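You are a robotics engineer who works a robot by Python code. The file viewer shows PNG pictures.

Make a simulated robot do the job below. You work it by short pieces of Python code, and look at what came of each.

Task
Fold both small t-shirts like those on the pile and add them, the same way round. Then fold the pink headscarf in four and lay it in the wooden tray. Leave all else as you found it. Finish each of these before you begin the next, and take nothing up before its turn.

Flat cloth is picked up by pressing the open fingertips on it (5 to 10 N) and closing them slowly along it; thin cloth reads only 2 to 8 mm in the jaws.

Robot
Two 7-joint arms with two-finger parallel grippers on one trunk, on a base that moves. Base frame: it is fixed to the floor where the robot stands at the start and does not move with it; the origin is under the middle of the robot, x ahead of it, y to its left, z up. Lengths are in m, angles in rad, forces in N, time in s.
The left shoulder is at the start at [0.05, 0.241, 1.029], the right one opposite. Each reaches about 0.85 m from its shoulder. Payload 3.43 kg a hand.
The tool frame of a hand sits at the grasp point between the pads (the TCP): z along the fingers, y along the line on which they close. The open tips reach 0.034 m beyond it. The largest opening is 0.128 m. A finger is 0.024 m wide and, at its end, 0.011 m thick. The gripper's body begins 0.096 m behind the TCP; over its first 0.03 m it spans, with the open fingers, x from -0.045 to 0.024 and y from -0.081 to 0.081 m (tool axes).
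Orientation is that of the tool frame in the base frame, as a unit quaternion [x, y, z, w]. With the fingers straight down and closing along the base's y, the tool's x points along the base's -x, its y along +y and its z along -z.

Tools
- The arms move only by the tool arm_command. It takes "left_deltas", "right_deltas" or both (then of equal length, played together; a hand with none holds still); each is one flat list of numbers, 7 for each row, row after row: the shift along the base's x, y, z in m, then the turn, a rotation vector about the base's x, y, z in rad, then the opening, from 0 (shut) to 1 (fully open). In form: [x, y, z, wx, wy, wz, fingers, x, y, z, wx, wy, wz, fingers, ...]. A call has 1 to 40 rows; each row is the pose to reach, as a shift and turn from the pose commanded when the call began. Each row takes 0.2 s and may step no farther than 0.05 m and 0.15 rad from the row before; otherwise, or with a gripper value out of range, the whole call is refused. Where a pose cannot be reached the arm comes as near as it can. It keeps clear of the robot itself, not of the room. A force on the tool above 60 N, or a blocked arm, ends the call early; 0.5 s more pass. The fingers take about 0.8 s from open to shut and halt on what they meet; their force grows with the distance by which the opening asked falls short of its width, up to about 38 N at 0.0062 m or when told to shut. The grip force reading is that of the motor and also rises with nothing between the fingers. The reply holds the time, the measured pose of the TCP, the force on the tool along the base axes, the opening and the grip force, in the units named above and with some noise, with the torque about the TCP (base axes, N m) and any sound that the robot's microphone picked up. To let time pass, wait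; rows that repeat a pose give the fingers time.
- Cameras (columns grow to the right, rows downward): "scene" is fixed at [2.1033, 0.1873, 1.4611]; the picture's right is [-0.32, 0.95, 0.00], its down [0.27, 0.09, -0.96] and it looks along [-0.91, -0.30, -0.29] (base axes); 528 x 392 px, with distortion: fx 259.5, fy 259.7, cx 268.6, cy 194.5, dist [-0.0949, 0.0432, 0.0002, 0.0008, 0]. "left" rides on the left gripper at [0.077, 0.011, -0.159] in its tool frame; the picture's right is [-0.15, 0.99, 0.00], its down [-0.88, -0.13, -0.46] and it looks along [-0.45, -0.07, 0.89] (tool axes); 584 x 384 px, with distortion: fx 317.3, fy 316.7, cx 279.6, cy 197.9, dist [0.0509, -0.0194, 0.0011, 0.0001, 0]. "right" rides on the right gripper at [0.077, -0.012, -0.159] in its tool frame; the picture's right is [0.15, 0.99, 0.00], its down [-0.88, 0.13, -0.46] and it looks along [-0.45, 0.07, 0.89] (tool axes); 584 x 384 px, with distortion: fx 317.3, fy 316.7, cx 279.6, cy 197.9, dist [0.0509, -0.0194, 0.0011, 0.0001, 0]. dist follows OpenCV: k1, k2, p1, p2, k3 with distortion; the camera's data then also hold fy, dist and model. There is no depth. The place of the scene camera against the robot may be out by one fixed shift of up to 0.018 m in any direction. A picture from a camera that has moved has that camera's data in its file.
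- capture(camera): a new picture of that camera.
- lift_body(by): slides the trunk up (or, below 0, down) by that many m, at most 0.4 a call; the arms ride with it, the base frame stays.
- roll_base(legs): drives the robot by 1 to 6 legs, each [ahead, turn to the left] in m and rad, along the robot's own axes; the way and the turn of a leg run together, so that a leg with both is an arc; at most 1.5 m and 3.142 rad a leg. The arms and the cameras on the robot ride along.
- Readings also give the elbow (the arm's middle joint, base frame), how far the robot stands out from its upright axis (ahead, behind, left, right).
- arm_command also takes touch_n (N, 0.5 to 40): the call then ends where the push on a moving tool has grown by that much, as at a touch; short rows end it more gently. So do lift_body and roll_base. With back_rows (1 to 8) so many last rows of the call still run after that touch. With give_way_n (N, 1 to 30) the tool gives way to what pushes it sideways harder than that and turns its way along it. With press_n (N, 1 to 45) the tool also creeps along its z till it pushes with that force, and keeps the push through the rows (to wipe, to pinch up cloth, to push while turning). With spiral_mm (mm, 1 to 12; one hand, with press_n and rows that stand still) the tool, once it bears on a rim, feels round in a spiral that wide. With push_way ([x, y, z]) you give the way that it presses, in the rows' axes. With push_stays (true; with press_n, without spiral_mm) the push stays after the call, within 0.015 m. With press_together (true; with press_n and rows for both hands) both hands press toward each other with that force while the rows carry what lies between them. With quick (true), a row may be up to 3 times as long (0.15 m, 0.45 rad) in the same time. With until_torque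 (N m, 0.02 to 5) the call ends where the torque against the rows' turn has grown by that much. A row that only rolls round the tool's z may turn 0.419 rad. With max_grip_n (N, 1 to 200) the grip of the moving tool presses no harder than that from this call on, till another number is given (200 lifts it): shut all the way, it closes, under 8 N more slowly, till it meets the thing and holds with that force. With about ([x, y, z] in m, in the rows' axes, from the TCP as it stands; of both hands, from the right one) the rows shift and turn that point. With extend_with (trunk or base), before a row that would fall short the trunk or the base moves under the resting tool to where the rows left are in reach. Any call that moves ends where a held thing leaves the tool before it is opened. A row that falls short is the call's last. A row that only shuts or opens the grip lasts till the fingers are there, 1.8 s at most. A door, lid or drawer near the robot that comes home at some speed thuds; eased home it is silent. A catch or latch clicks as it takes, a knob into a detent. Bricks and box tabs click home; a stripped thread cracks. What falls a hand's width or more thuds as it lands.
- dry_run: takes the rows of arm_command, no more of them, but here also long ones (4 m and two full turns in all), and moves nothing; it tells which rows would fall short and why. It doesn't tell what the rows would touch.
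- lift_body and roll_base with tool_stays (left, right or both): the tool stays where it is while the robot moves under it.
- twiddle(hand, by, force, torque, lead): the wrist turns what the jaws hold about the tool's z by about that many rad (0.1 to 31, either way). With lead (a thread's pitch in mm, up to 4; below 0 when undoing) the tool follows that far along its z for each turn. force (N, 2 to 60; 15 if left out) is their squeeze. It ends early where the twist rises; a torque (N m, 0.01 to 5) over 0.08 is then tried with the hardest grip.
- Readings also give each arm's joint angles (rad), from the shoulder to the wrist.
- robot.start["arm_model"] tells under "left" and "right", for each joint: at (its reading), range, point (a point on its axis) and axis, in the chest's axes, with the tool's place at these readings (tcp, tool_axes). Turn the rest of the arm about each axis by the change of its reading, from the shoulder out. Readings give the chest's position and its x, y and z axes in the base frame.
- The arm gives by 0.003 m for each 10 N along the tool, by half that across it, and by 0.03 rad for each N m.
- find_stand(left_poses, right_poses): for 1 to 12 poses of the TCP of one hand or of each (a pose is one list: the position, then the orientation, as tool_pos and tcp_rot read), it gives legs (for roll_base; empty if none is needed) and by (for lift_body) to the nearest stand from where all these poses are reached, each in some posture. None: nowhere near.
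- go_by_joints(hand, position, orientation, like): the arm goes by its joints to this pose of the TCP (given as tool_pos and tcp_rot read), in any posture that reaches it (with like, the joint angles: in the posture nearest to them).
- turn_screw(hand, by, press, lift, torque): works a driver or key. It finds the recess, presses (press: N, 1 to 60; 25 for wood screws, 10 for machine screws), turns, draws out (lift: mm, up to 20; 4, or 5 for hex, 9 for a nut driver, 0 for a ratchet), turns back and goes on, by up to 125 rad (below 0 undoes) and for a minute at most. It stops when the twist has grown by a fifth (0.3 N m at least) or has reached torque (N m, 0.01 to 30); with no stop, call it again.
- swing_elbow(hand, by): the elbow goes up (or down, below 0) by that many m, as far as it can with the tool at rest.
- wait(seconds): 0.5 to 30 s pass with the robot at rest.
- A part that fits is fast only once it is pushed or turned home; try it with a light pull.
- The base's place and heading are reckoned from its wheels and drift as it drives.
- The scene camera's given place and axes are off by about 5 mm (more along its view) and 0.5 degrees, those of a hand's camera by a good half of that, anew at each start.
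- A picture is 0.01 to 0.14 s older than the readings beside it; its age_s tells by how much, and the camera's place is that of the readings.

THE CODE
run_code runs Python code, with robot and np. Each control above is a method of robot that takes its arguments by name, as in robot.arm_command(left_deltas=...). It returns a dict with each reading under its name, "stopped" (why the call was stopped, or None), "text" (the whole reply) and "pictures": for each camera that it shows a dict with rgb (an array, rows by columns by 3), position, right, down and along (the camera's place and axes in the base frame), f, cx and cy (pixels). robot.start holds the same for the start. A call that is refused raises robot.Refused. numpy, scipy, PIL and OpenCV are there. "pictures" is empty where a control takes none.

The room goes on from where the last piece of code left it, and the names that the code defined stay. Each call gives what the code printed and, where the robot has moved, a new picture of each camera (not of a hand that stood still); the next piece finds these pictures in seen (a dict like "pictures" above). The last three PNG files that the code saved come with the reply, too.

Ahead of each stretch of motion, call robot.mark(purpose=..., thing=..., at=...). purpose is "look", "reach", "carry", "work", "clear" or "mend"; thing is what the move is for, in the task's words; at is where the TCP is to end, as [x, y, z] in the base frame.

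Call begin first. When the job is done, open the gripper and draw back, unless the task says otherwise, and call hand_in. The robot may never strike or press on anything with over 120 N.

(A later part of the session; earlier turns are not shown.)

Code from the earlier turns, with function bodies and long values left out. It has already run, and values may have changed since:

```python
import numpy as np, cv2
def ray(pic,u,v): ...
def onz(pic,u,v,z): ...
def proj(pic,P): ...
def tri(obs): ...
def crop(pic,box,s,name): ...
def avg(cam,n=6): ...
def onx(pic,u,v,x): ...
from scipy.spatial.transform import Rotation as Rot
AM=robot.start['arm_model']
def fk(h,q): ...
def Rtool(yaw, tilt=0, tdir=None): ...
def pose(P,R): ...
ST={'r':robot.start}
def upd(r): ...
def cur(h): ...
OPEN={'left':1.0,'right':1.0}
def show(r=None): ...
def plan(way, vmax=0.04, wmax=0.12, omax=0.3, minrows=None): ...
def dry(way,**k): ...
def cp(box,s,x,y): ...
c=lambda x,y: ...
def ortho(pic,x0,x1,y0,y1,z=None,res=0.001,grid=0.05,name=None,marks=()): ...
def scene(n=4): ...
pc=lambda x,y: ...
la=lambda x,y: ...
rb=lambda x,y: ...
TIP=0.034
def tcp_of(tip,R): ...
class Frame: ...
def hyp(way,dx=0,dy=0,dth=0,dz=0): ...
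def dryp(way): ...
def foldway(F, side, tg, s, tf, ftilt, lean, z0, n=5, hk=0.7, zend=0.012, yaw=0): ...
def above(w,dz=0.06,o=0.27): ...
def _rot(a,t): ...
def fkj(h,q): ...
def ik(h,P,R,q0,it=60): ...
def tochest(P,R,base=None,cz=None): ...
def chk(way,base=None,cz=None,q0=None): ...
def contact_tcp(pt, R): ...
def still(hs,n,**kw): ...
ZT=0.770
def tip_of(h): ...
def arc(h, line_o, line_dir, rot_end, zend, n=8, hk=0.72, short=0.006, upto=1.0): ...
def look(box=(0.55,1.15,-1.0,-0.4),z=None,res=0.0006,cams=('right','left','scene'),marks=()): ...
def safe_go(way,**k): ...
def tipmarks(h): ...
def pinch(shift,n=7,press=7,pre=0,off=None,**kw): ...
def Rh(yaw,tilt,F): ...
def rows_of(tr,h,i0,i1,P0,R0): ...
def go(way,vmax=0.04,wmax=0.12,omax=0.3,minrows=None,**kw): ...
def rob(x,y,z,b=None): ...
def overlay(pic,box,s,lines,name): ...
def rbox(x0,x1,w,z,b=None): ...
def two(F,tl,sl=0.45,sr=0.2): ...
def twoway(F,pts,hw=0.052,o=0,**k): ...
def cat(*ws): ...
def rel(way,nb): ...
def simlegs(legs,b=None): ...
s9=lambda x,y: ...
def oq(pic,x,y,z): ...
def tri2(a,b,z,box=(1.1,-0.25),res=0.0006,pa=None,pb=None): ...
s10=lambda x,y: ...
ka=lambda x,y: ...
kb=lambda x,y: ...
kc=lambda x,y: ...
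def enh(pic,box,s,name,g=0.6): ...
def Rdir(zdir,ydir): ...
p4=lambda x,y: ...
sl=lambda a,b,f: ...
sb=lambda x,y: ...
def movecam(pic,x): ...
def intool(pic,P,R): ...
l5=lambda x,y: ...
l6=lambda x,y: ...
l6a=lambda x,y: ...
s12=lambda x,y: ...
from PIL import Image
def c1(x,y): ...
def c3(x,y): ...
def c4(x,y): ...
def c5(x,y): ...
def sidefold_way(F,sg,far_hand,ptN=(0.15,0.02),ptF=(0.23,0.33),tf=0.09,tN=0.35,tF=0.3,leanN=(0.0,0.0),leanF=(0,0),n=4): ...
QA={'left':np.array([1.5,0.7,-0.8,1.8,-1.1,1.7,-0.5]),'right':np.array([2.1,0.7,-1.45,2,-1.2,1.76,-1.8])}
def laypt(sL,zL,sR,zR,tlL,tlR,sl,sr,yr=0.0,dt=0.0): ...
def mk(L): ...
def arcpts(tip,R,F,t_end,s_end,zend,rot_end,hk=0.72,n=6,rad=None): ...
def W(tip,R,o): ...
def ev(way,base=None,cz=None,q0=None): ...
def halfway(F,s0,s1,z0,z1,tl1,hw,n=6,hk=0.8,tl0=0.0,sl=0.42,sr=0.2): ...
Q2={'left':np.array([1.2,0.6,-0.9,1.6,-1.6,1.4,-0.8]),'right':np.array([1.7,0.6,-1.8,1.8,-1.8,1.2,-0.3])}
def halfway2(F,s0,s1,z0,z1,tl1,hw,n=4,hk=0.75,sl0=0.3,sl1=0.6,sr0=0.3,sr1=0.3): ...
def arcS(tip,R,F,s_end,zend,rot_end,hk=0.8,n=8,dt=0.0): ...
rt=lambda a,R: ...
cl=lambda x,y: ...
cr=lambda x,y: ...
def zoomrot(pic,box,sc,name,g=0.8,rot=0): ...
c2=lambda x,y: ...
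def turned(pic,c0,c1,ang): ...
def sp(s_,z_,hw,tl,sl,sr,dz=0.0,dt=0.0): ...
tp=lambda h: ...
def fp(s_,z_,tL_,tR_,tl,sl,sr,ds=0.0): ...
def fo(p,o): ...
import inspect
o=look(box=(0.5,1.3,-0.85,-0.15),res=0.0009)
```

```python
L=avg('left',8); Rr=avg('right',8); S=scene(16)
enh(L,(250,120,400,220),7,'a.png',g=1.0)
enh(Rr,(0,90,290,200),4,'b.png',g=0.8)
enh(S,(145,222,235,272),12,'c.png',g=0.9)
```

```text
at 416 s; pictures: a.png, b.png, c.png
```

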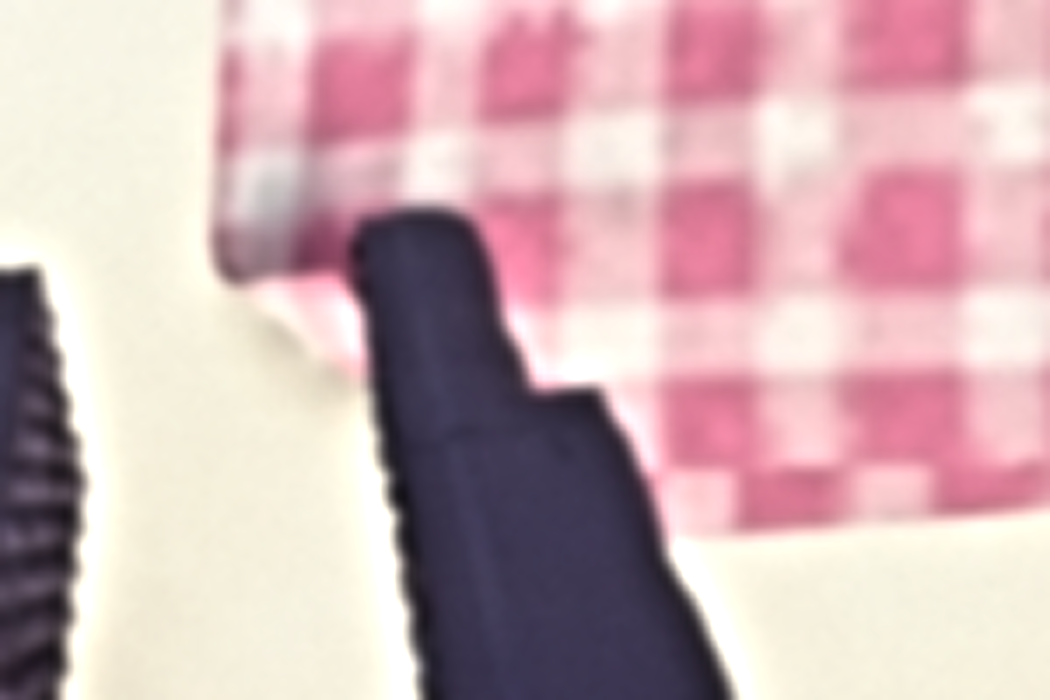

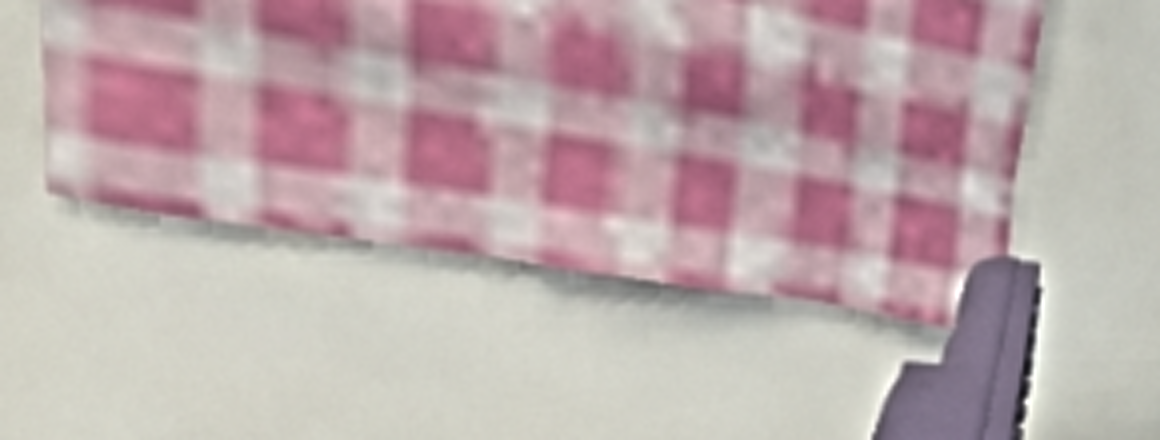

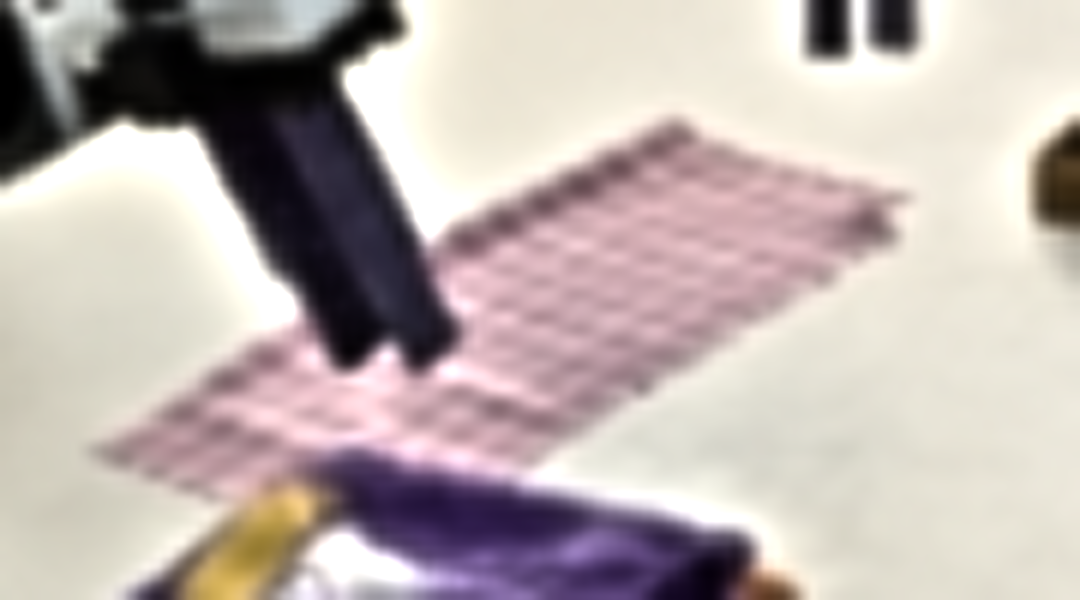

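```python
print({k:v for k,v in ST['r'].items() if 'stand' in k or 'out' in k})
FS=Frame(np.array([0.9715,-0.7125]),np.radians(83.5))
print(FS.T,FS.S,FS.P(0.158,0.02,0.77),FS.P(0.158,0.15,0.77))
def fold2(tN,tF,lN,lF,n=4,sN=0.02,sF=0.15,t0=0.16,t1=-0.155):
    Wy={}
    for h,s_,tl_,ln in (('left',sN,tN,lN),('right',sF,tF,lF)):
        L=[]
        for i in range(n+1):
            f=i/n; a=np.pi*f
            R=Rot.from_rotvec(FS.S*(ln[0]+(ln[1]-ln[0])*f))*Rtool(FS.ang,tl_)
            L.append((tcp_of(FS.P((t0+t1)/2+(t0-t1)/2*np.cos(a),s_,ZT+0.002+0.015*f+0.85*(t0-t1)/2*np.sin(a)),R),R,0))
        L.append((tcp_of(FS.P(t1-0.05,s_,ZT+0.02),R),R,0))
        Wy[h]=L
    return Wy
R=Rot.from_rotvec(FS.S*0.3)*Rtool(FS.ang,0); print('lean +0.3 about S -> fingers dir',R.apply([0,0,1]))
import itertools,time
t=time.time()
for bx,hd in itertools.product((0.86,0.90,0.95),(80,88,98)):
    b=np.array([bx,-1.105,np.radians(hd)])
    print(bx,hd,[ev(fold2(0.55,0.2,(0,0),(0,lf)),b,cz,QA) for lf in (0,0.25) for cz in (1.12,1.18)])
print(time.time()-t)
```

```text
{"left joints allow a turn about the tool's z of": [1.745, -4.014], "right joints allow a turn about the tool's z of": [4.014, -2.094], 'stands out': [0.66, 0.28, 0.46, 0.47]}
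[ 0.9936 -0.1132  0.    ] [0.1132 0.9936 0.    ] [ 1.1307 -0.7105  0.77  ] [ 1.1455 -0.5814  0.77  ]
lean +0.3 about S -> fingers dir [-0.2936  0.0335 -0.9553]
0.86 80 [(np.float64(0.097), np.float64(0.0), (0, 'l', 2)), (np.float64(0.16), np.float64(0.0), (0, 'l', 2)), (np.float64(0.034), np.float64(0.0), (0, 'l', 2)), (np.float64(0.045), np.float64(0.0), (0, 'l', 2))]
0.86 88 [(np.float64(0.156), np.float64(0.0), (0, 'l', 2)), (np.float64(0.166), np.float64(0.0), (0, 'l', 2)), (np.float64(0.156), np.float64(0.0), (0, 'l', 2)), (np.float64(0.166), np.float64(0.0), (0, 'l', 2))]
0.86 98 [(np.float64(0.283), np.float64(0.0), (0, 'l', 2)), (np.float64(0.288), np.float64(0.0), (0, 'l', 2)), (np.float64(0.283), np.float64(0.0), (0, 'l', 2)), (np.float64(0.288), np.float64(0.0), (0, 'l', 2))]
0.9 80 [(np.float64(0.143), np.float64(0.0), (4, 'r', 2)), (np.float64(0.268), np.float64(-0.27), (5, 'r', 2)), (np.float64(0.0), np.float64(0.03), (5, 'r', 2)), (np.float64(0.018), np.float64(0.0), (5, 'r', 2))]
0.9 88 [(np.float64(0.036), np.float64(0.0), (0, 'l', 2)), (np.float64(0.074), np.float64(0.0), (0, 'l', 2)), (np.float64(0.036), np.float64(0.0), (0, 'l', 2)), (np.float64(0.041), np.float64(0.0), (0, 'l', 2))]
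0.9 98 [(np.float64(0.172), np.float64(0.0), (0, 'l', 2)), (np.float64(0.173), np.float64(0.0), (0, 'l', 2)), (np.float64(0.172), np.float64(0.0), (0, 'l', 2)), (np.float64(0.173), np.float64(0.0), (0, 'l', 2))]
0.95 80 [(np.float64(0.354), np.float64(-0.27), (5, 'r', 2)), (np.float64(0.41), np.float64(-0.27), (5, 'r', 2)), (np.float64(0.173), np.float64(0.0), (5, 'r', 2)), (np.float64(0.11), np.float64(0.0), (5, 'r', 2))]
0.95 88 [(np.float64(0.238), np.float64(-0.27), (5, 'r', 2)), (np.float64(0.295), np.float64(-0.27), (5, 'r', 2)), (np.float64(0.0), np.float64(0.09), (5, 'r', 2)), (np.float64(0.0), np.float64(0.03), (5, 'r', 2))]
0.95 98 [(np.float64(0.029), np.float64(0.0), (0, 'l', 2)), (np.float64(0.029), np.float64(0.0), (0, 'l', 2)), (np.float64(0.029), np.float64(0.0), (0, 'l', 2)), (np.float64(0.029), np.float64(0.0), (0, 'l', 2))]
6.059844255447388
at 416 s; pictures: none, as the robot has not moved
```

```python
print(L['position'],L['along'])
enh(L,(30,195,280,320),5,'a.png',g=1.0)
enh(S,(222,210,292,255),15,'b.png',g=0.9)
im=ortho(L,0.68,0.9,-0.52,-0.2,z=0.805,res=0.0004,name='c.png')
```

```text
[ 0.8227 -0.6027  1.0546] [-0.0345  0.3099 -0.9502]
at 416 s; pictures: a.png, b.png, c.png
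```

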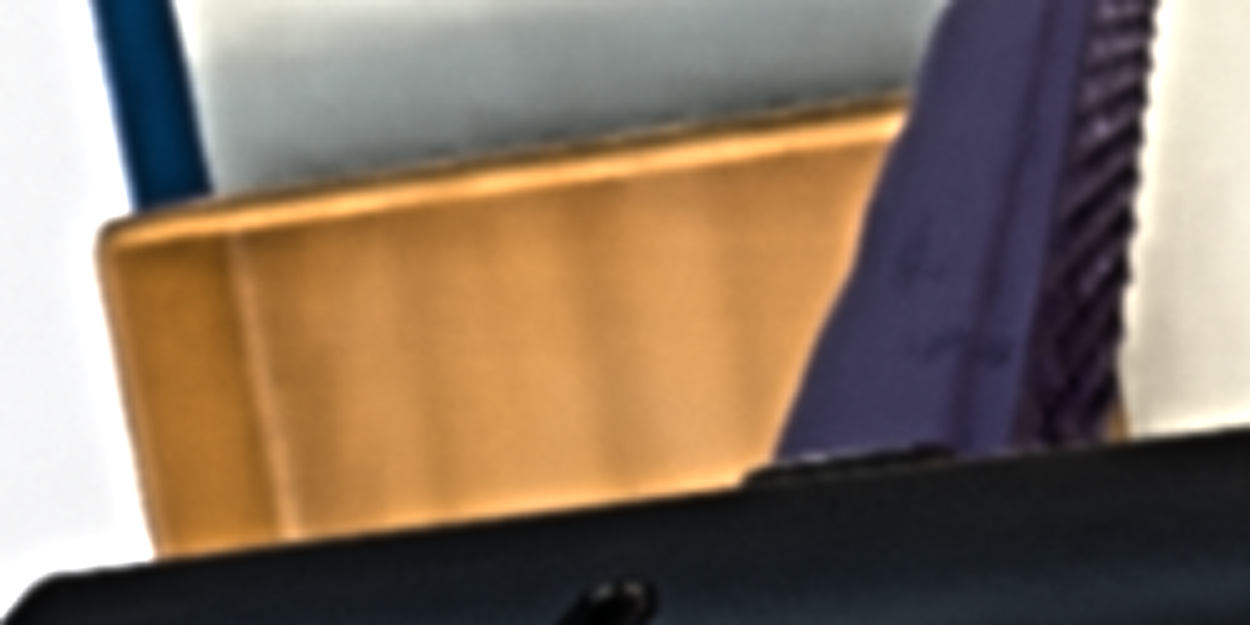

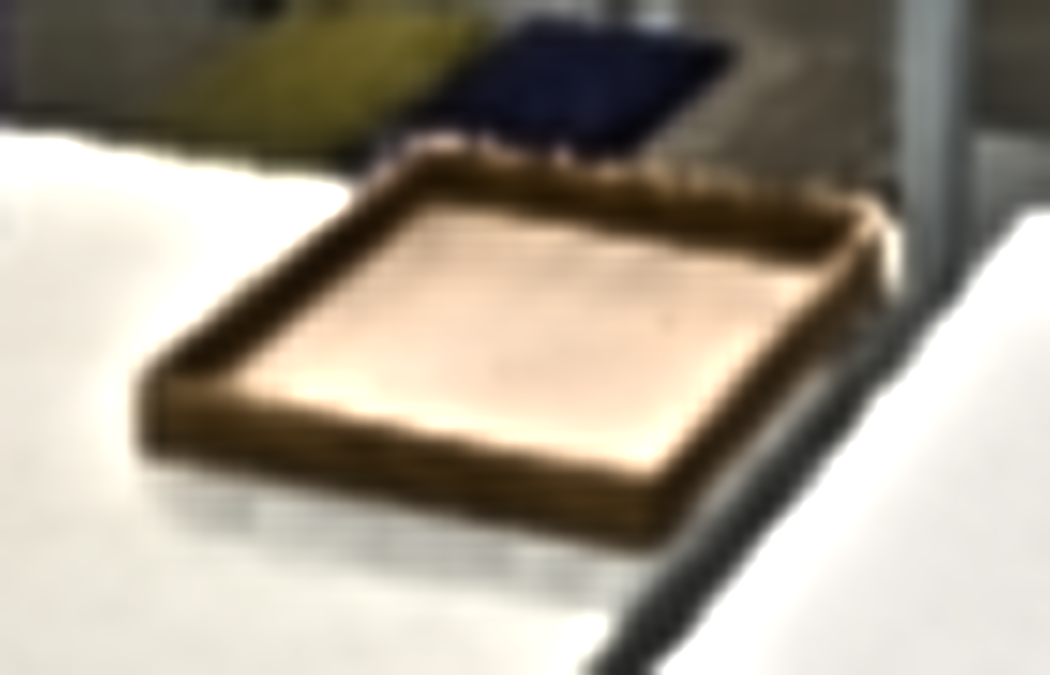

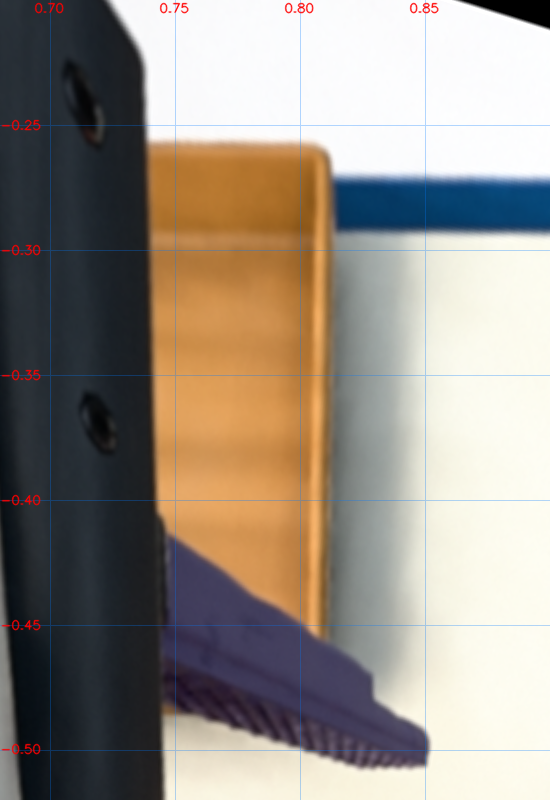

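```python
for n,(u,v),z in [('NRb',(231.2,239.8),0.77),('FRb',(265.2,246.0),0.77),('NLt',(249.5,219.2),0.801),('FLt',(280.2,223.2),0.801),('NRt',(230.8,234.5),0.801),('FRt',(265.5,241.8),0.801)]:
    print(n,onz(S,u,v,z))
def hold(ctr,ang,z,tilt,sl,sr,hw=0.065,o=0):
    F=Frame(np.array(ctr,float),np.radians(ang))
    w=twoway(F,[(0,0,z,tilt)],hw=hw,o=o,sl=sl,sr=sr)
    return {h:w[h][0] for h in w}
def seq(Ls): return {h:[l[h] for l in Ls] for h in ('left','right')}
mid=FS.P(0,0.085,0)[:2]; print(mid)
Wp=seq([hold(mid,-6.5,0.83,0,-0.1,0.6),hold(mid,-6.5,0.772,0,-0.1,0.6),hold(mid,-6.5,0.88,0,-0.1,0.6),hold(mid,-6.5,0.98,0,-0.1,0.6),
        hold(mid+[-0.04,0.0],20,1.02,0.1,-0.1,0.6),hold(mid+[-0.1,0.0],55,1.02,0.3,-0.1,0.6),hold(mid+[-0.16,0.05],89,1.02,0.6,-0.1,0.6)])
q0={'left':np.array([1.5,0.2,-1.2,1.2,-1.5,1.2,-2.2]),'right':np.array([1.7,0.5,-1.8,1.7,-1.4,1.0,0.6])}
for cz in (1.18,1.12):
    print(cz); qs=chk(Wp,None,cz,q0)
```

```text
NRb [ 0.8172 -0.4462  0.77  ]
FRb [ 0.8204 -0.2338  0.77  ]
NLt [ 0.5594 -0.4427  0.801 ]
FLt [ 0.5551 -0.2302  0.801 ]
NRt [ 0.8121 -0.4498  0.801 ]
FRt [ 0.8293 -0.2285  0.801 ]
[ 0.9811 -0.628 ]
1.18
0  l e=0.000 mg=0.26(j2) q=[ 1.4 -0.1 -1.6  0.6 -1.7  1.4 -2.4] r e=0.000 mg=0.51(j3) q=[ 1.6  0.1 -2.1  1.9 -2.3  1.4  2.1] d=0.146
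1  l e=0.000 mg=0.19(j2) q=[ 1.3 -0.2 -1.6  0.5 -1.8  1.3 -2.5] r e=0.000 mg=0.42(j3) q=[ 1.5  0.1 -2.1  1.8 -2.4  1.3  2.1] d=0.146
2  l e=0.000 mg=0.28(j2) q=[ 1.5 -0.1 -1.5  0.7 -1.7  1.5 -2.4] r e=0.000 mg=0.54(j4) q=[ 1.7  0.2 -2.   2.  -2.1  1.4  2. ] d=0.146
3  l e=0.000 mg=0.27(j2) q=[ 1.7 -0.1 -1.5  0.7 -1.6  1.6 -2.4] r e=0.000 mg=0.51(j4) q=[ 1.9  0.2 -1.8  2.  -1.9  1.5  1.9] d=0.146
4  l e=0.000 mg=0.36(j6) q=[ 1.7  0.2 -1.4  1.  -1.6  1.6 -1.9] r e=0.000 mg=0.45(j4) q=[ 2.   0.4 -1.8  2.1 -1.9  1.3  1.4] d=0.146
5  l e=0.000 mg=0.46(j6) q=[ 1.7  0.6 -1.4  1.6 -1.7  1.5 -1.1] r e=0.000 mg=0.50(j4) q=[ 2.   0.4 -1.8  2.  -1.9  1.   0.7] d=0.146
6  l e=0.000 mg=0.48(j6) q=[ 1.7  0.8 -1.5  1.9 -2.   1.5 -0.4] r e=0.000 mg=0.69(j3) q=[ 1.9  0.4 -1.9  1.7 -1.7  0.6 -0.3] d=0.146
1.12
0  l e=0.000 mg=0.29(j2) q=[ 1.5 -0.1 -1.6  0.7 -1.7  1.5 -2.4] r e=0.000 mg=0.53(j4) q=[ 1.8  0.1 -2.   2.  -2.1  1.4  2.1] d=0.146
1  l e=0.000 mg=0.26(j2) q=[ 1.4 -0.1 -1.6  0.7 -1.7  1.4 -2.4] r e=0.000 mg=0.47(j3) q=[ 1.7  0.1 -2.1  1.9 -2.2  1.3  2.1] d=0.146
2  l e=0.000 mg=0.28(j2) q=[ 1.6 -0.1 -1.5  0.7 -1.6  1.6 -2.4] r e=0.000 mg=0.51(j4) q=[ 1.9  0.2 -1.9  2.  -2.   1.4  2. ] d=0.146
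3  l e=0.000 mg=0.21(j2) q=[ 1.8 -0.2 -1.5  0.5 -1.5  1.7 -2.5] r e=0.000 mg=0.54(j4) q=[ 2.1  0.2 -1.8  2.  -1.7  1.5  1.8] d=0.135
4  l e=0.000 mg=0.34(j6) q=[ 1.9  0.1 -1.6  0.9 -1.4  1.7 -2. ] r e=0.000 mg=0.51(j4) q=[ 2.1  0.4 -1.7  2.  -1.7  1.3  1.3] d=0.146
5  l e=0.000 mg=0.49(j6) q=[ 1.9  0.6 -1.6  1.5 -1.5  1.5 -1.2] r e=0.000 mg=0.55(j4) q=[ 2.   0.5 -1.7  2.  -1.7  1.1  0.5] d=0.146
6  l e=0.000 mg=0.54(j6) q=[ 2.   0.7 -1.7  1.8 -1.8  1.5 -0.4] r e=0.000 mg=0.82(j2) q=[ 1.9  0.4 -1.7  1.6 -1.6  0.8 -0.4] d=0.146
at 416 s; pictures: none, as the robot has not moved
```

```python
qH={'left':np.array([1.7,0.8,-1.5,1.9,-2.0,1.5,-0.4]),'right':np.array([1.9,0.4,-1.9,1.7,-1.7,0.6,-0.3])}
def lay(xc,t0,sl,sr,ang=89,t1=0.3,yf=-0.275):
    return seq([hold((xc,-0.40),ang,1.0,0.7,sl,sr),hold((xc,yf),ang,0.985,t0,sl,sr),hold((xc,yf),ang,0.935,t0,sl,sr),hold((xc,yf-0.08),ang,0.865,(t0+t1)/2,sl,sr),hold((xc,-0.437),ang,0.795,t1,sl,sr)])
for b in [(0.94,-1.10,100),(0.935,-1.10,108),(0.90,-1.10,95),(0.87,-1.10,90),(0.84,-1.10,90),(0.80,-1.10,90)]:
    bb=np.array([b[0],b[1],np.radians(b[2])])
    print(b,[(t0,cz,)+tuple(float(x) if not isinstance(x,tuple) else x for x in ev(lay(0.695,t0,-0.1,0.6),bb,cz,qH)) for t0 in (0.9,1.1,1.3) for cz in (1.10,)])
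```

```text
(0.94, -1.1, 100) [(0.9, 1.1, 0.003, -0.17, (2, 'r', 4)), (1.1, 1.1, 0.0, 0.29, (2, 'r', 2)), (1.3, 1.1, 0.014, 0.0, (2, 'l', 5))]
(0.935, -1.1, 108) [(0.9, 1.1, 0.061, -0.27, (3, 'l', 4)), (1.1, 1.1, 0.005, -0.18, (2, 'l', 4)), (1.3, 1.1, 0.006, -0.17, (4, 'l', 4))]
(0.9, -1.1, 95) [(0.9, 1.1, 1.381, -0.27, (1, 'r', 4)), (1.1, 1.1, 0.0, 0.21, (2, 'r', 2)), (1.3, 1.1, 0.018, 0.0, (2, 'l', 5))]
(0.87, -1.1, 90) [(0.9, 1.1, 1.426, -0.27, (1, 'r', 4)), (1.1, 1.1, 0.0, -0.08, (2, 'r', 2)), (1.3, 1.1, 0.016, 0.0, (2, 'l', 5))]
(0.84, -1.1, 90) [(0.9, 1.1, 1.423, -0.27, (1, 'r', 4)), (1.1, 1.1, 0.0, 0.19, (2, 'r', 2)), (1.3, 1.1, 0.0, 0.01, (2, 'l', 5))]
(0.8, -1.1, 90) [(0.9, 1.1, 0.0, -0.17, (2, 'r', 4)), (1.1, 1.1, 0.0, 0.33, (2, 'l', 5)), (1.3, 1.1, 0.0, 0.07, (2, 'l', 5))]
at 416 s; pictures: none, as the robot has not moved
```

```python
H=hold(mid,-6.5,0.825,0,-0.1,0.6,o=0.28)
way={h:[H[h]] for h in H}
robot.mark(purpose='reach',thing='pink headscarf, middle of the strip',at=[float(x) for x in H['left'][0]])
r=safe_go(way,vmax=0.03,wmax=0.13)
show(ST['r'])
o=look(box=(0.76,1.21,-0.78,-0.48),z=0.773,res=0.0004,cams=('right','left'))
```

```text
13 rows: every row is in reach
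t 419.7 stopped None base [0.9481, -1.1626, 1.543] chest z 1.1791
  left [0.9874, -0.5663, 0.8587] F [-1.4, 1.5, 1.6] open 0.0367 grip 0.1 elb [0.7901, -0.815, 1.134] q [1.424, -0.171, -1.614, 0.581, -1.696, 1.363, -2.47]
  right [0.9716, -0.7116, 0.853] F [-1.9, -0.6, 0.3] open 0.0371 grip 0.0 elb [1.236, -0.815, 1.155] q [1.515, 0.178, -1.957, 1.901, -2.34, 1.435, 2.0]
at 420 s; pictures: scene, right, left, a.png, b.png
```

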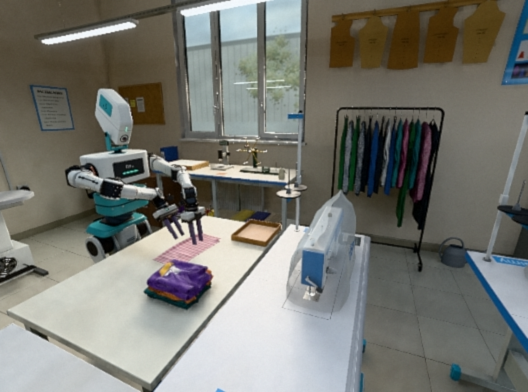

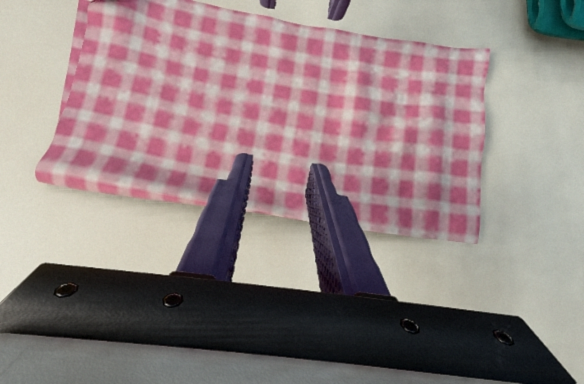

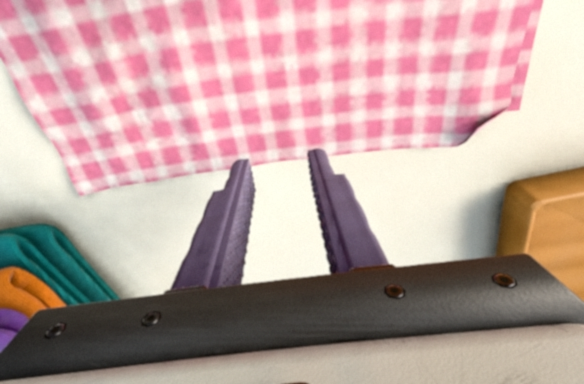

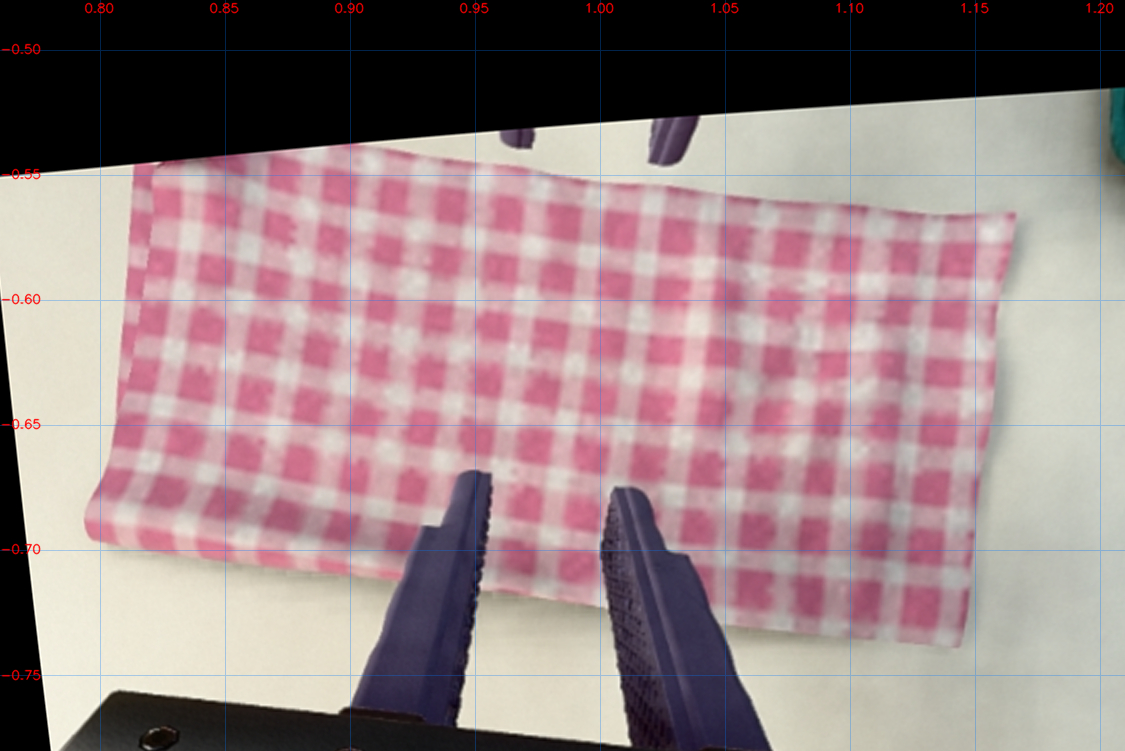

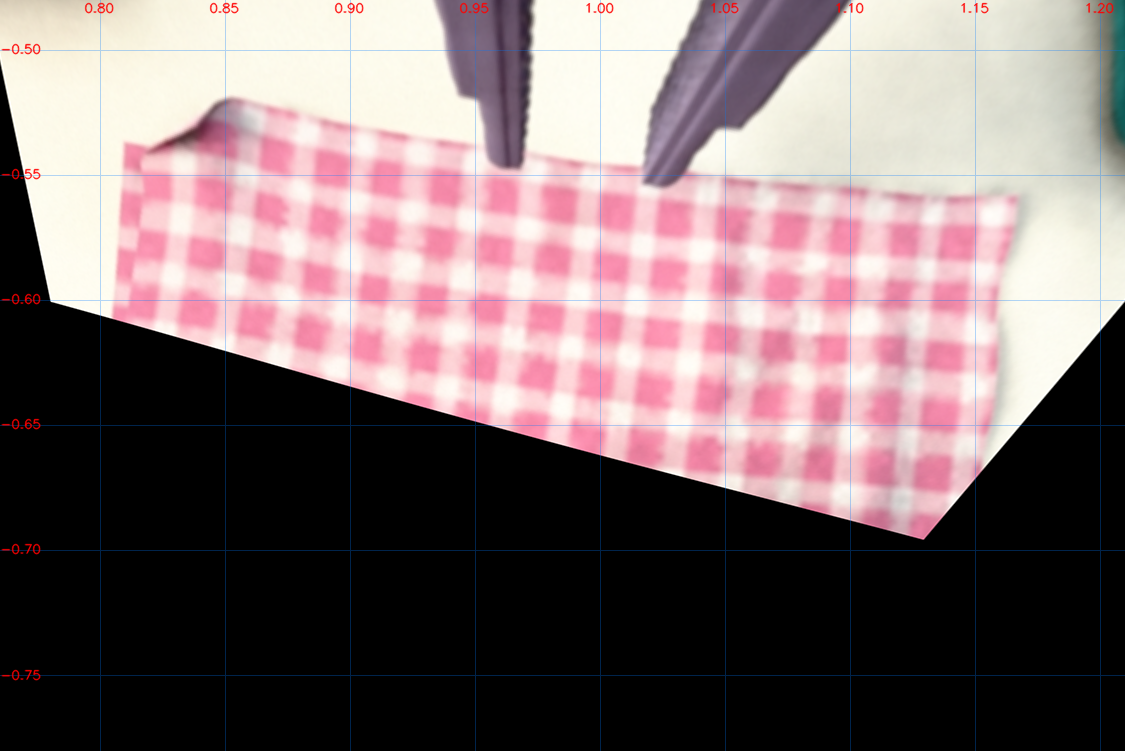

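```python
mid=np.array([0.9815,-0.6335])
H=hold(mid,-6.9,0.795,0,-0.1,0.6,hw=0.063,o=0.28)
way={h:[H[h]] for h in H}
robot.mark(purpose='reach',thing='pink headscarf, middle of the strip',at=[float(x) for x in H['left'][0]+[0,0,-0.023]])
r=safe_go(way,vmax=0.02)
print(tip_of('left'),tip_of('right'))
if r and not r['stopped']:
    r=pinch({'left':[0,0,0],'right':[0,0,0]},n=8,pre=5,off={'left':[0,0,-0.013],'right':[0,0,-0.010]})
    show(ST['r']); print(tip_of('left'),tip_of('right'))
```

```text
2 rows: every row is in reach
[ 0.9896 -0.571   0.7941] [ 0.9745 -0.6953  0.7946]
t 425.8 stopped None base [0.9481, -1.1626, 1.543] chest z 1.1791
  left [0.9896, -0.5752, 0.8065] F [0.4, -0.4, 5.4] open 0.0 grip 29.3 elb [0.798, -0.822, 1.107] q [1.333, -0.199, -1.651, 0.529, -1.724, 1.276, -2.478]
  right [0.9713, -0.7137, 0.8058] F [-2.0, 0.6, 9.2] open 0.0021 grip 37.9 elb [1.228, -0.819, 1.121] q [1.41, 0.152, -2.014, 1.824, -2.452, 1.403, 2.046]
[ 0.99   -0.5719  0.7727] [ 0.9736 -0.6943  0.778 ]
at 426 s; pictures: scene, right, left
```

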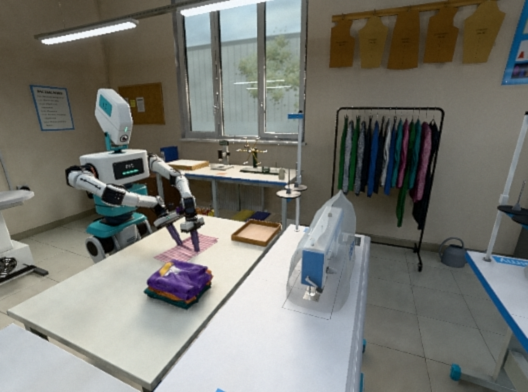

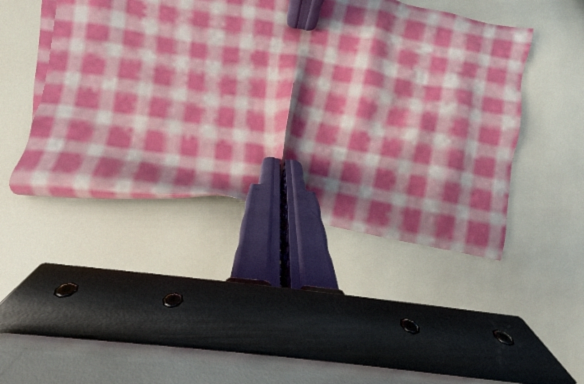

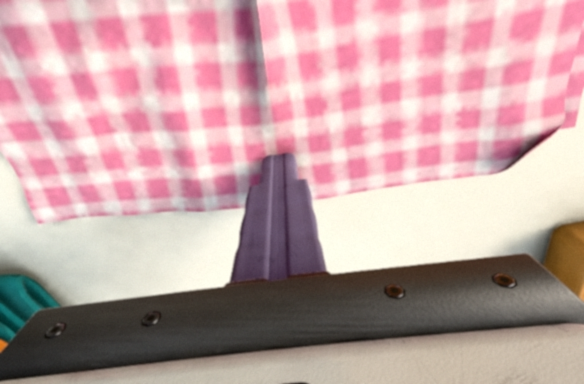

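```python
o=look(box=(0.76,1.21,-0.78,-0.48),z=0.773,res=0.0004,cams=('right','left'))
enh(o['right'],(200,0,390,240),4,'c.png',g=0.8)
print(ST['r']['text'])
```

```text
t: 425.8
left_tool_pos: [0.9896, -0.5752, 0.8065]
left_tcp_rot: [-0.662, 0.748, 0.033, 0.037]
left_force: [0.4, -0.4, 5.4]
left_mean force: [-0.15, -0.08, 5.18]
left_wrist_torque: [-0.07, -0.16, -0.04]
left_opening: 0.0
left_grip_force: 29.3
left_joint angles: [1.333, -0.199, -1.651, 0.529, -1.724, 1.276, -2.478]
left_elbow: [0.798, -0.822, 1.107]
right_tool_pos: [0.9713, -0.7137, 0.8058]
right_tcp_rot: [0.716, 0.63, 0.224, -0.202]
right_force: [-2.0, 0.6, 9.2]
right_mean force: [-2.49, 1.83, 5.87]
right_wrist_torque: [-0.14, -0.11, -0.39]
right_opening: 0.0021
right_grip_force: 37.9
right_joint angles: [1.41, 0.152, -2.014, 1.824, -2.452, 1.403, 2.046]
right_elbow: [1.228, -0.819, 1.121]
left joints allow a turn about the tool's z of: [0.524, -5.411]
right joints allow a turn about the tool's z of: [1.396, -2.793]
trunk travel left (down, up): [-0.351, 0.05]
robot x, y, heading: [0.9481, -1.1626, 1.543]
stands out: [0.63, 0.28, 0.3, 0.33]
chest position: [0.9509, -1.1675, 1.1791]
chest axes: [[0.0209, 0.9998, 0.0009], [-0.9998, 0.0209, 0.0], [0.0, -0.0009, 1.0]]
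stops so far: 1
at 426 s; pictures: a.png, b.png, c.png
```

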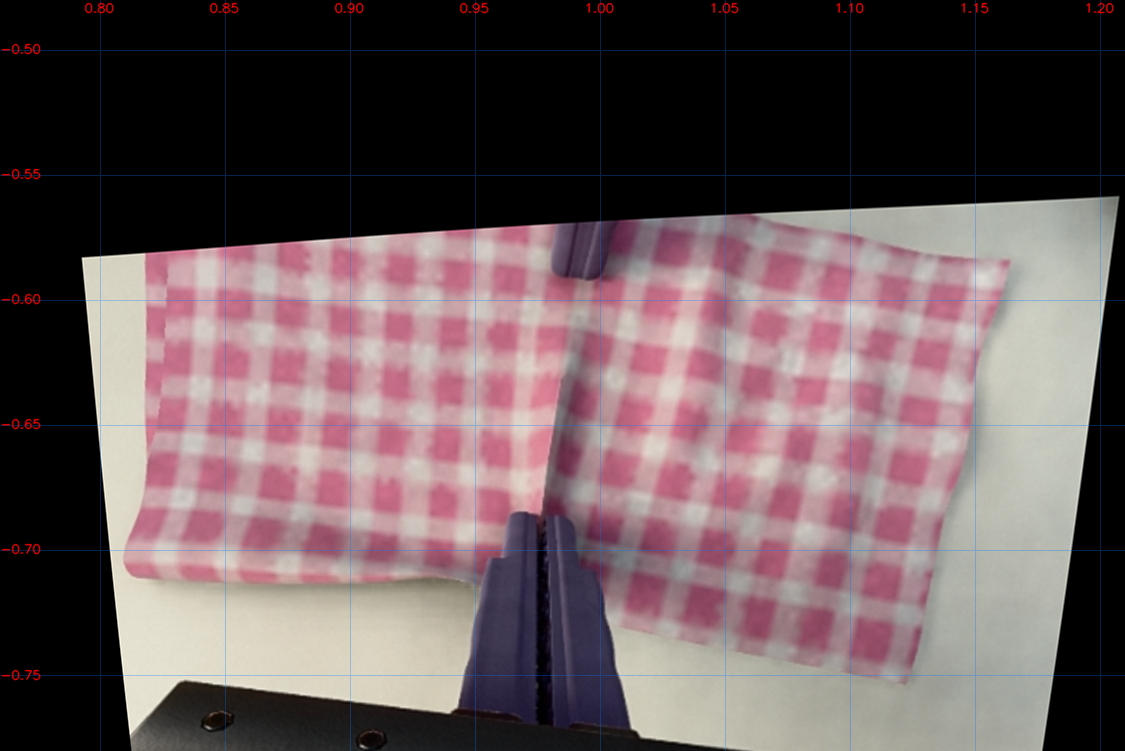

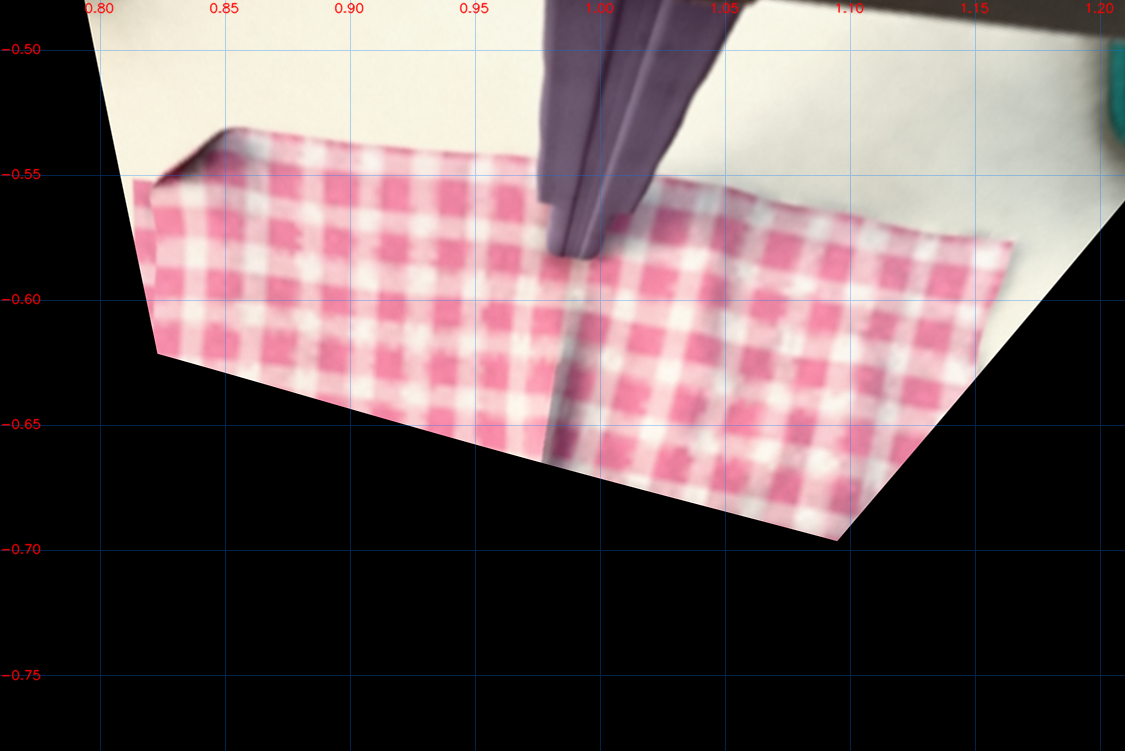

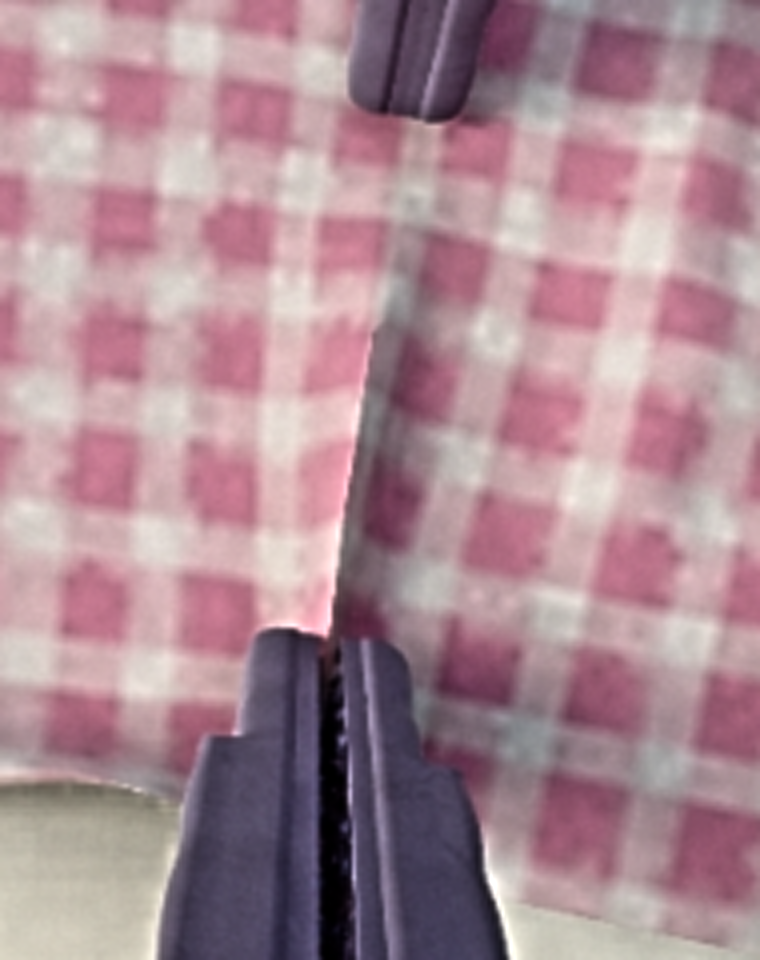

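```python
PL,RL=cur('left'); PR,RR=cur('right')
robot.mark(purpose='mend',thing='pink headscarf, far edge: grip anew',at=[float(x) for x in PL+[0,0,0.02]])
r=go({'left':[(PL+[0,0,0.012],RL,0.0),(PL+[0,0,0.022],RL,0.36)],'right':[(PR+[0,0,0.008],RR,0),(PR+[0,0,0.018],RR,0)]},vmax=0.012,omax=0.2)
show(ST['r'])
o=look(box=(0.76,1.21,-0.78,-0.48),z=0.773,res=0.0004,cams=('right','left'))
enh(o['left'],(170,0,390,260),4,'c.png',g=1.2)
```

```text
t 426.9 stopped None base [0.9481, -1.1626, 1.543] chest z 1.1791
  left [0.9886, -0.5747, 0.8252] F [-0.4, 0.7, -0.1] open 0.0462 grip 0.0 elb [0.788, -0.817, 1.117] q [1.368, -0.164, -1.644, 0.604, -1.719, 1.307, -2.445]
  right [0.9725, -0.7147, 0.8205] F [-2.1, -0.9, -0.6] open 0.0021 grip 38.4 elb [1.232, -0.817, 1.13] q [1.438, 0.166, -1.986, 1.854, -2.412, 1.422, 2.025]
at 427 s; pictures: scene, right, left, a.png, b.png, c.png
```

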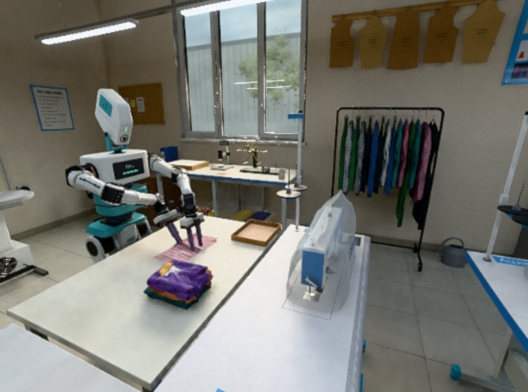

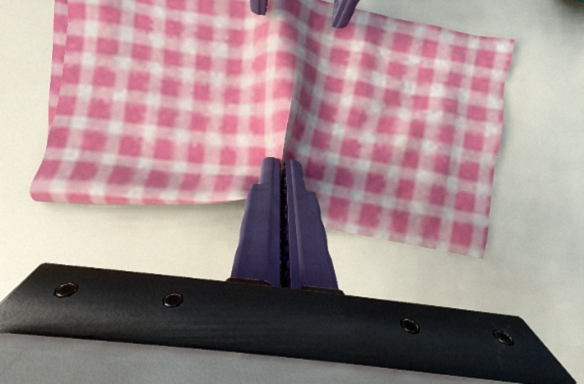

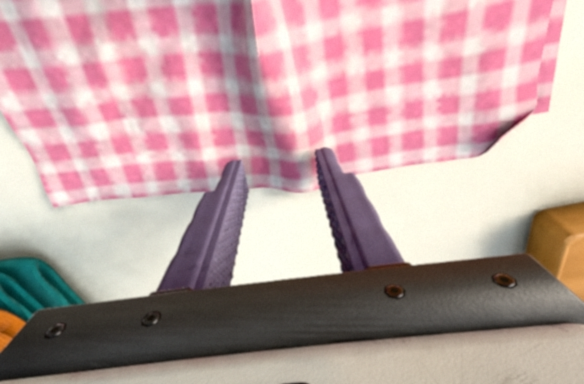

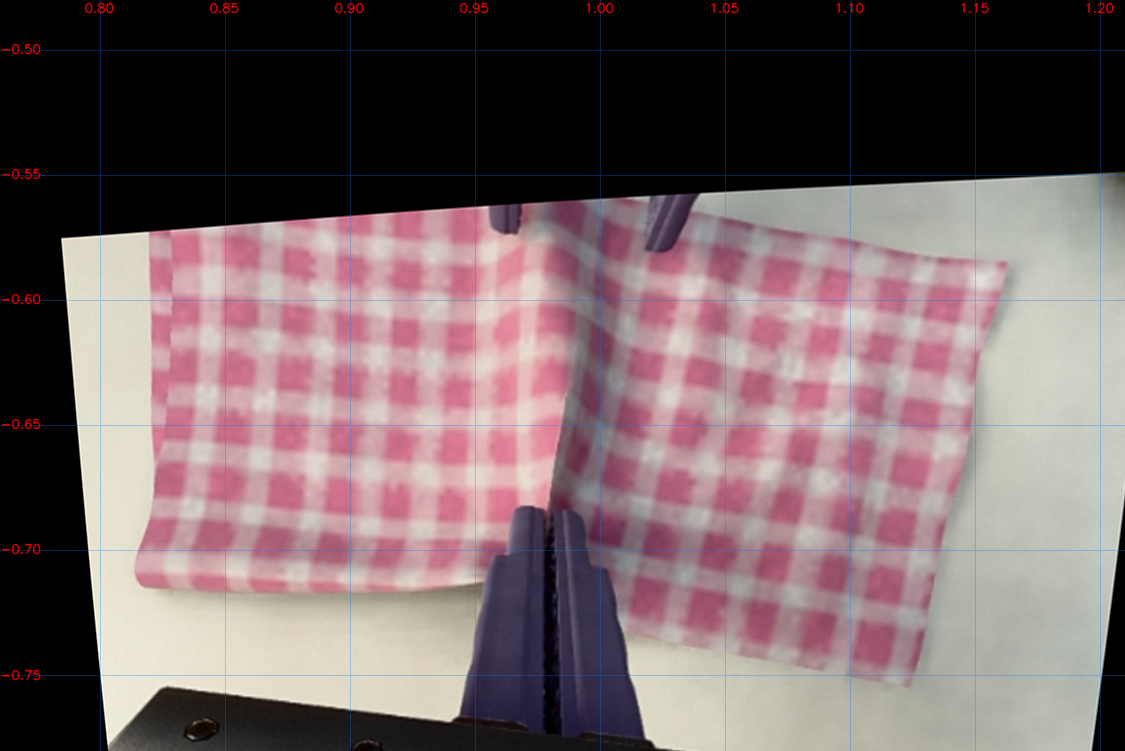

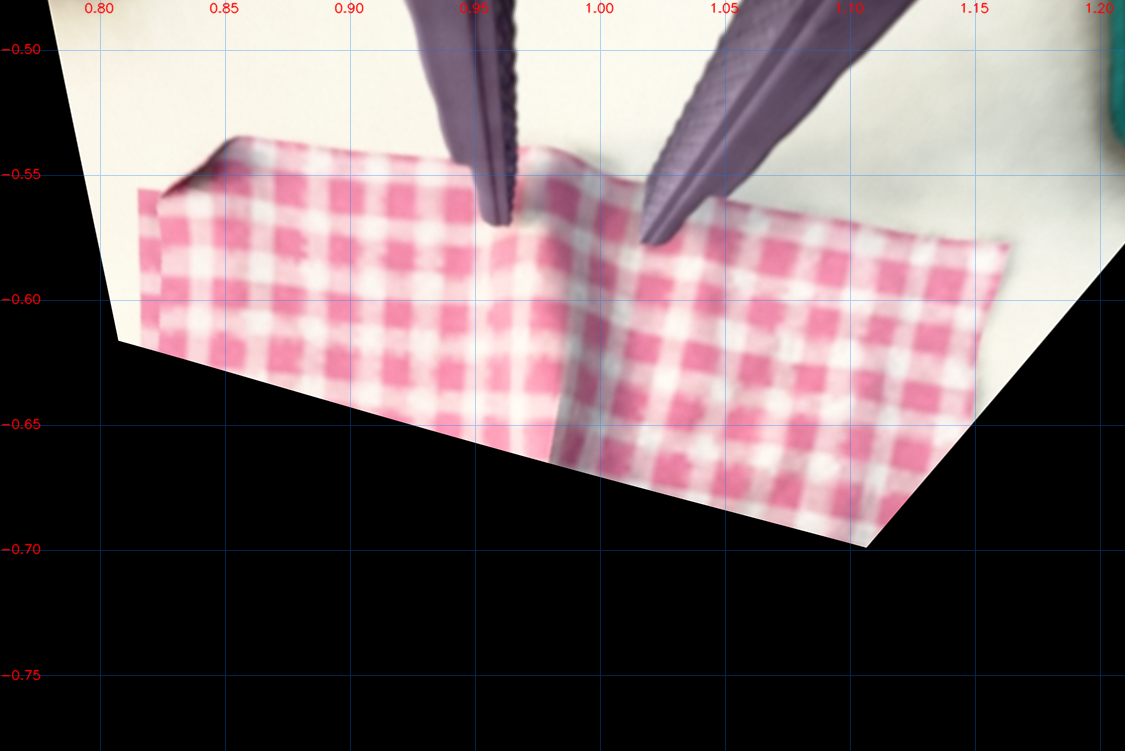

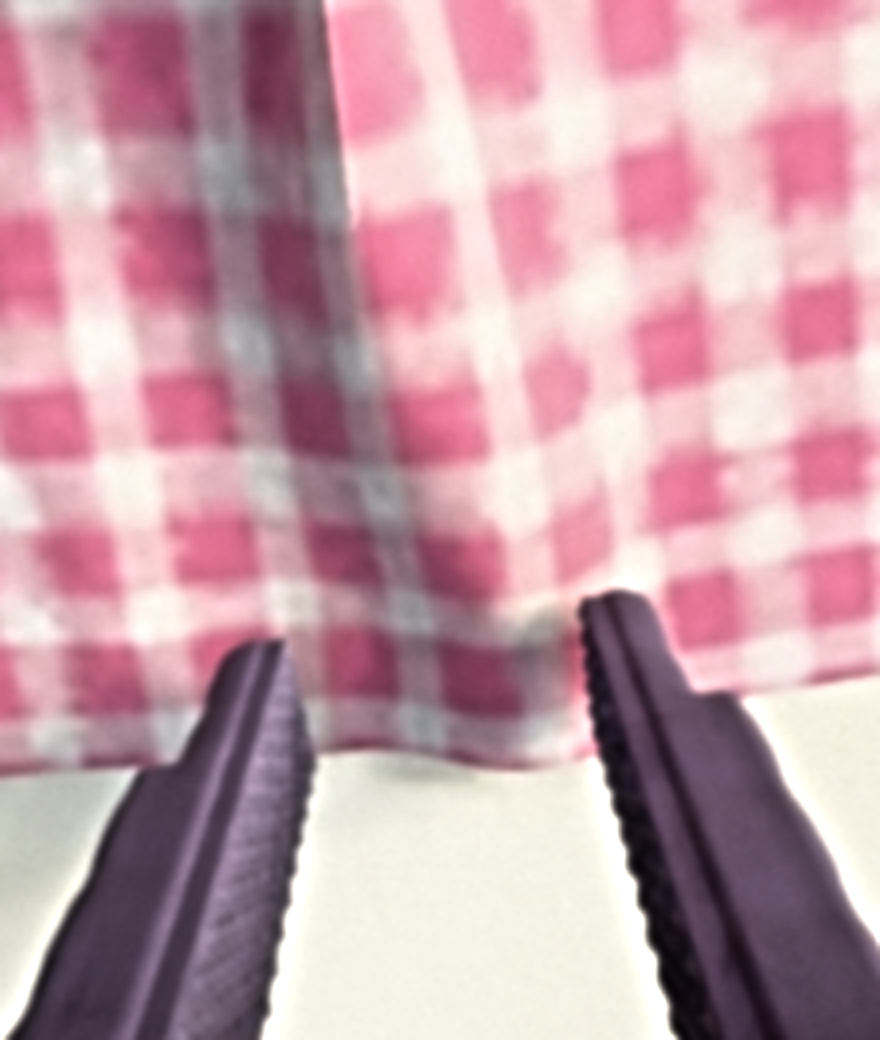

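```python
H=hold(mid,-6.9,0.795,0,-0.06,0.6,hw=0.063,o=0.36)
Rl=H['left'][1]
way={'left':[W([0.9865,-0.5765,0.785],Rl,0.36)]}
robot.mark(purpose='mend',thing='pink headscarf, far edge: grip anew',at=[float(x) for x in way['left'][0][0]+[0,0,-0.012]])
r=safe_go(way,vmax=0.01)
if r and not r['stopped']:
    r=pinch({'left':[0,0,0]},n=9,press=9,pre=4,off={'left':[0,0,-0.008]})
    show(ST['r']); print(tip_of('left'),tip_of('right'))
o=look(box=(0.76,1.21,-0.78,-0.48),z=0.773,res=0.0004,cams=('right','left'))
```

```text
1 rows: every row is in reach
t 431.3 stopped None base [0.9481, -1.1626, 1.543] chest z 1.1791
  left [0.9866, -0.5778, 0.8061] F [0.2, 0.3, 8.0] open 0.0109 grip 35.4 elb [0.808, -0.826, 1.107] q [1.33, -0.236, -1.635, 0.438, -1.696, 1.306, -2.541]
  right [0.972, -0.7146, 0.8205] F [-1.9, -1.2, -0.4] open 0.0021 grip 37.8 elb [1.232, -0.817, 1.13] q [1.438, 0.164, -1.986, 1.852, -2.412, 1.421, 2.025]
[ 0.9869 -0.5758  0.7722] [ 0.9744 -0.6955  0.7925]
at 431 s; pictures: scene, left, a.png, b.png
```

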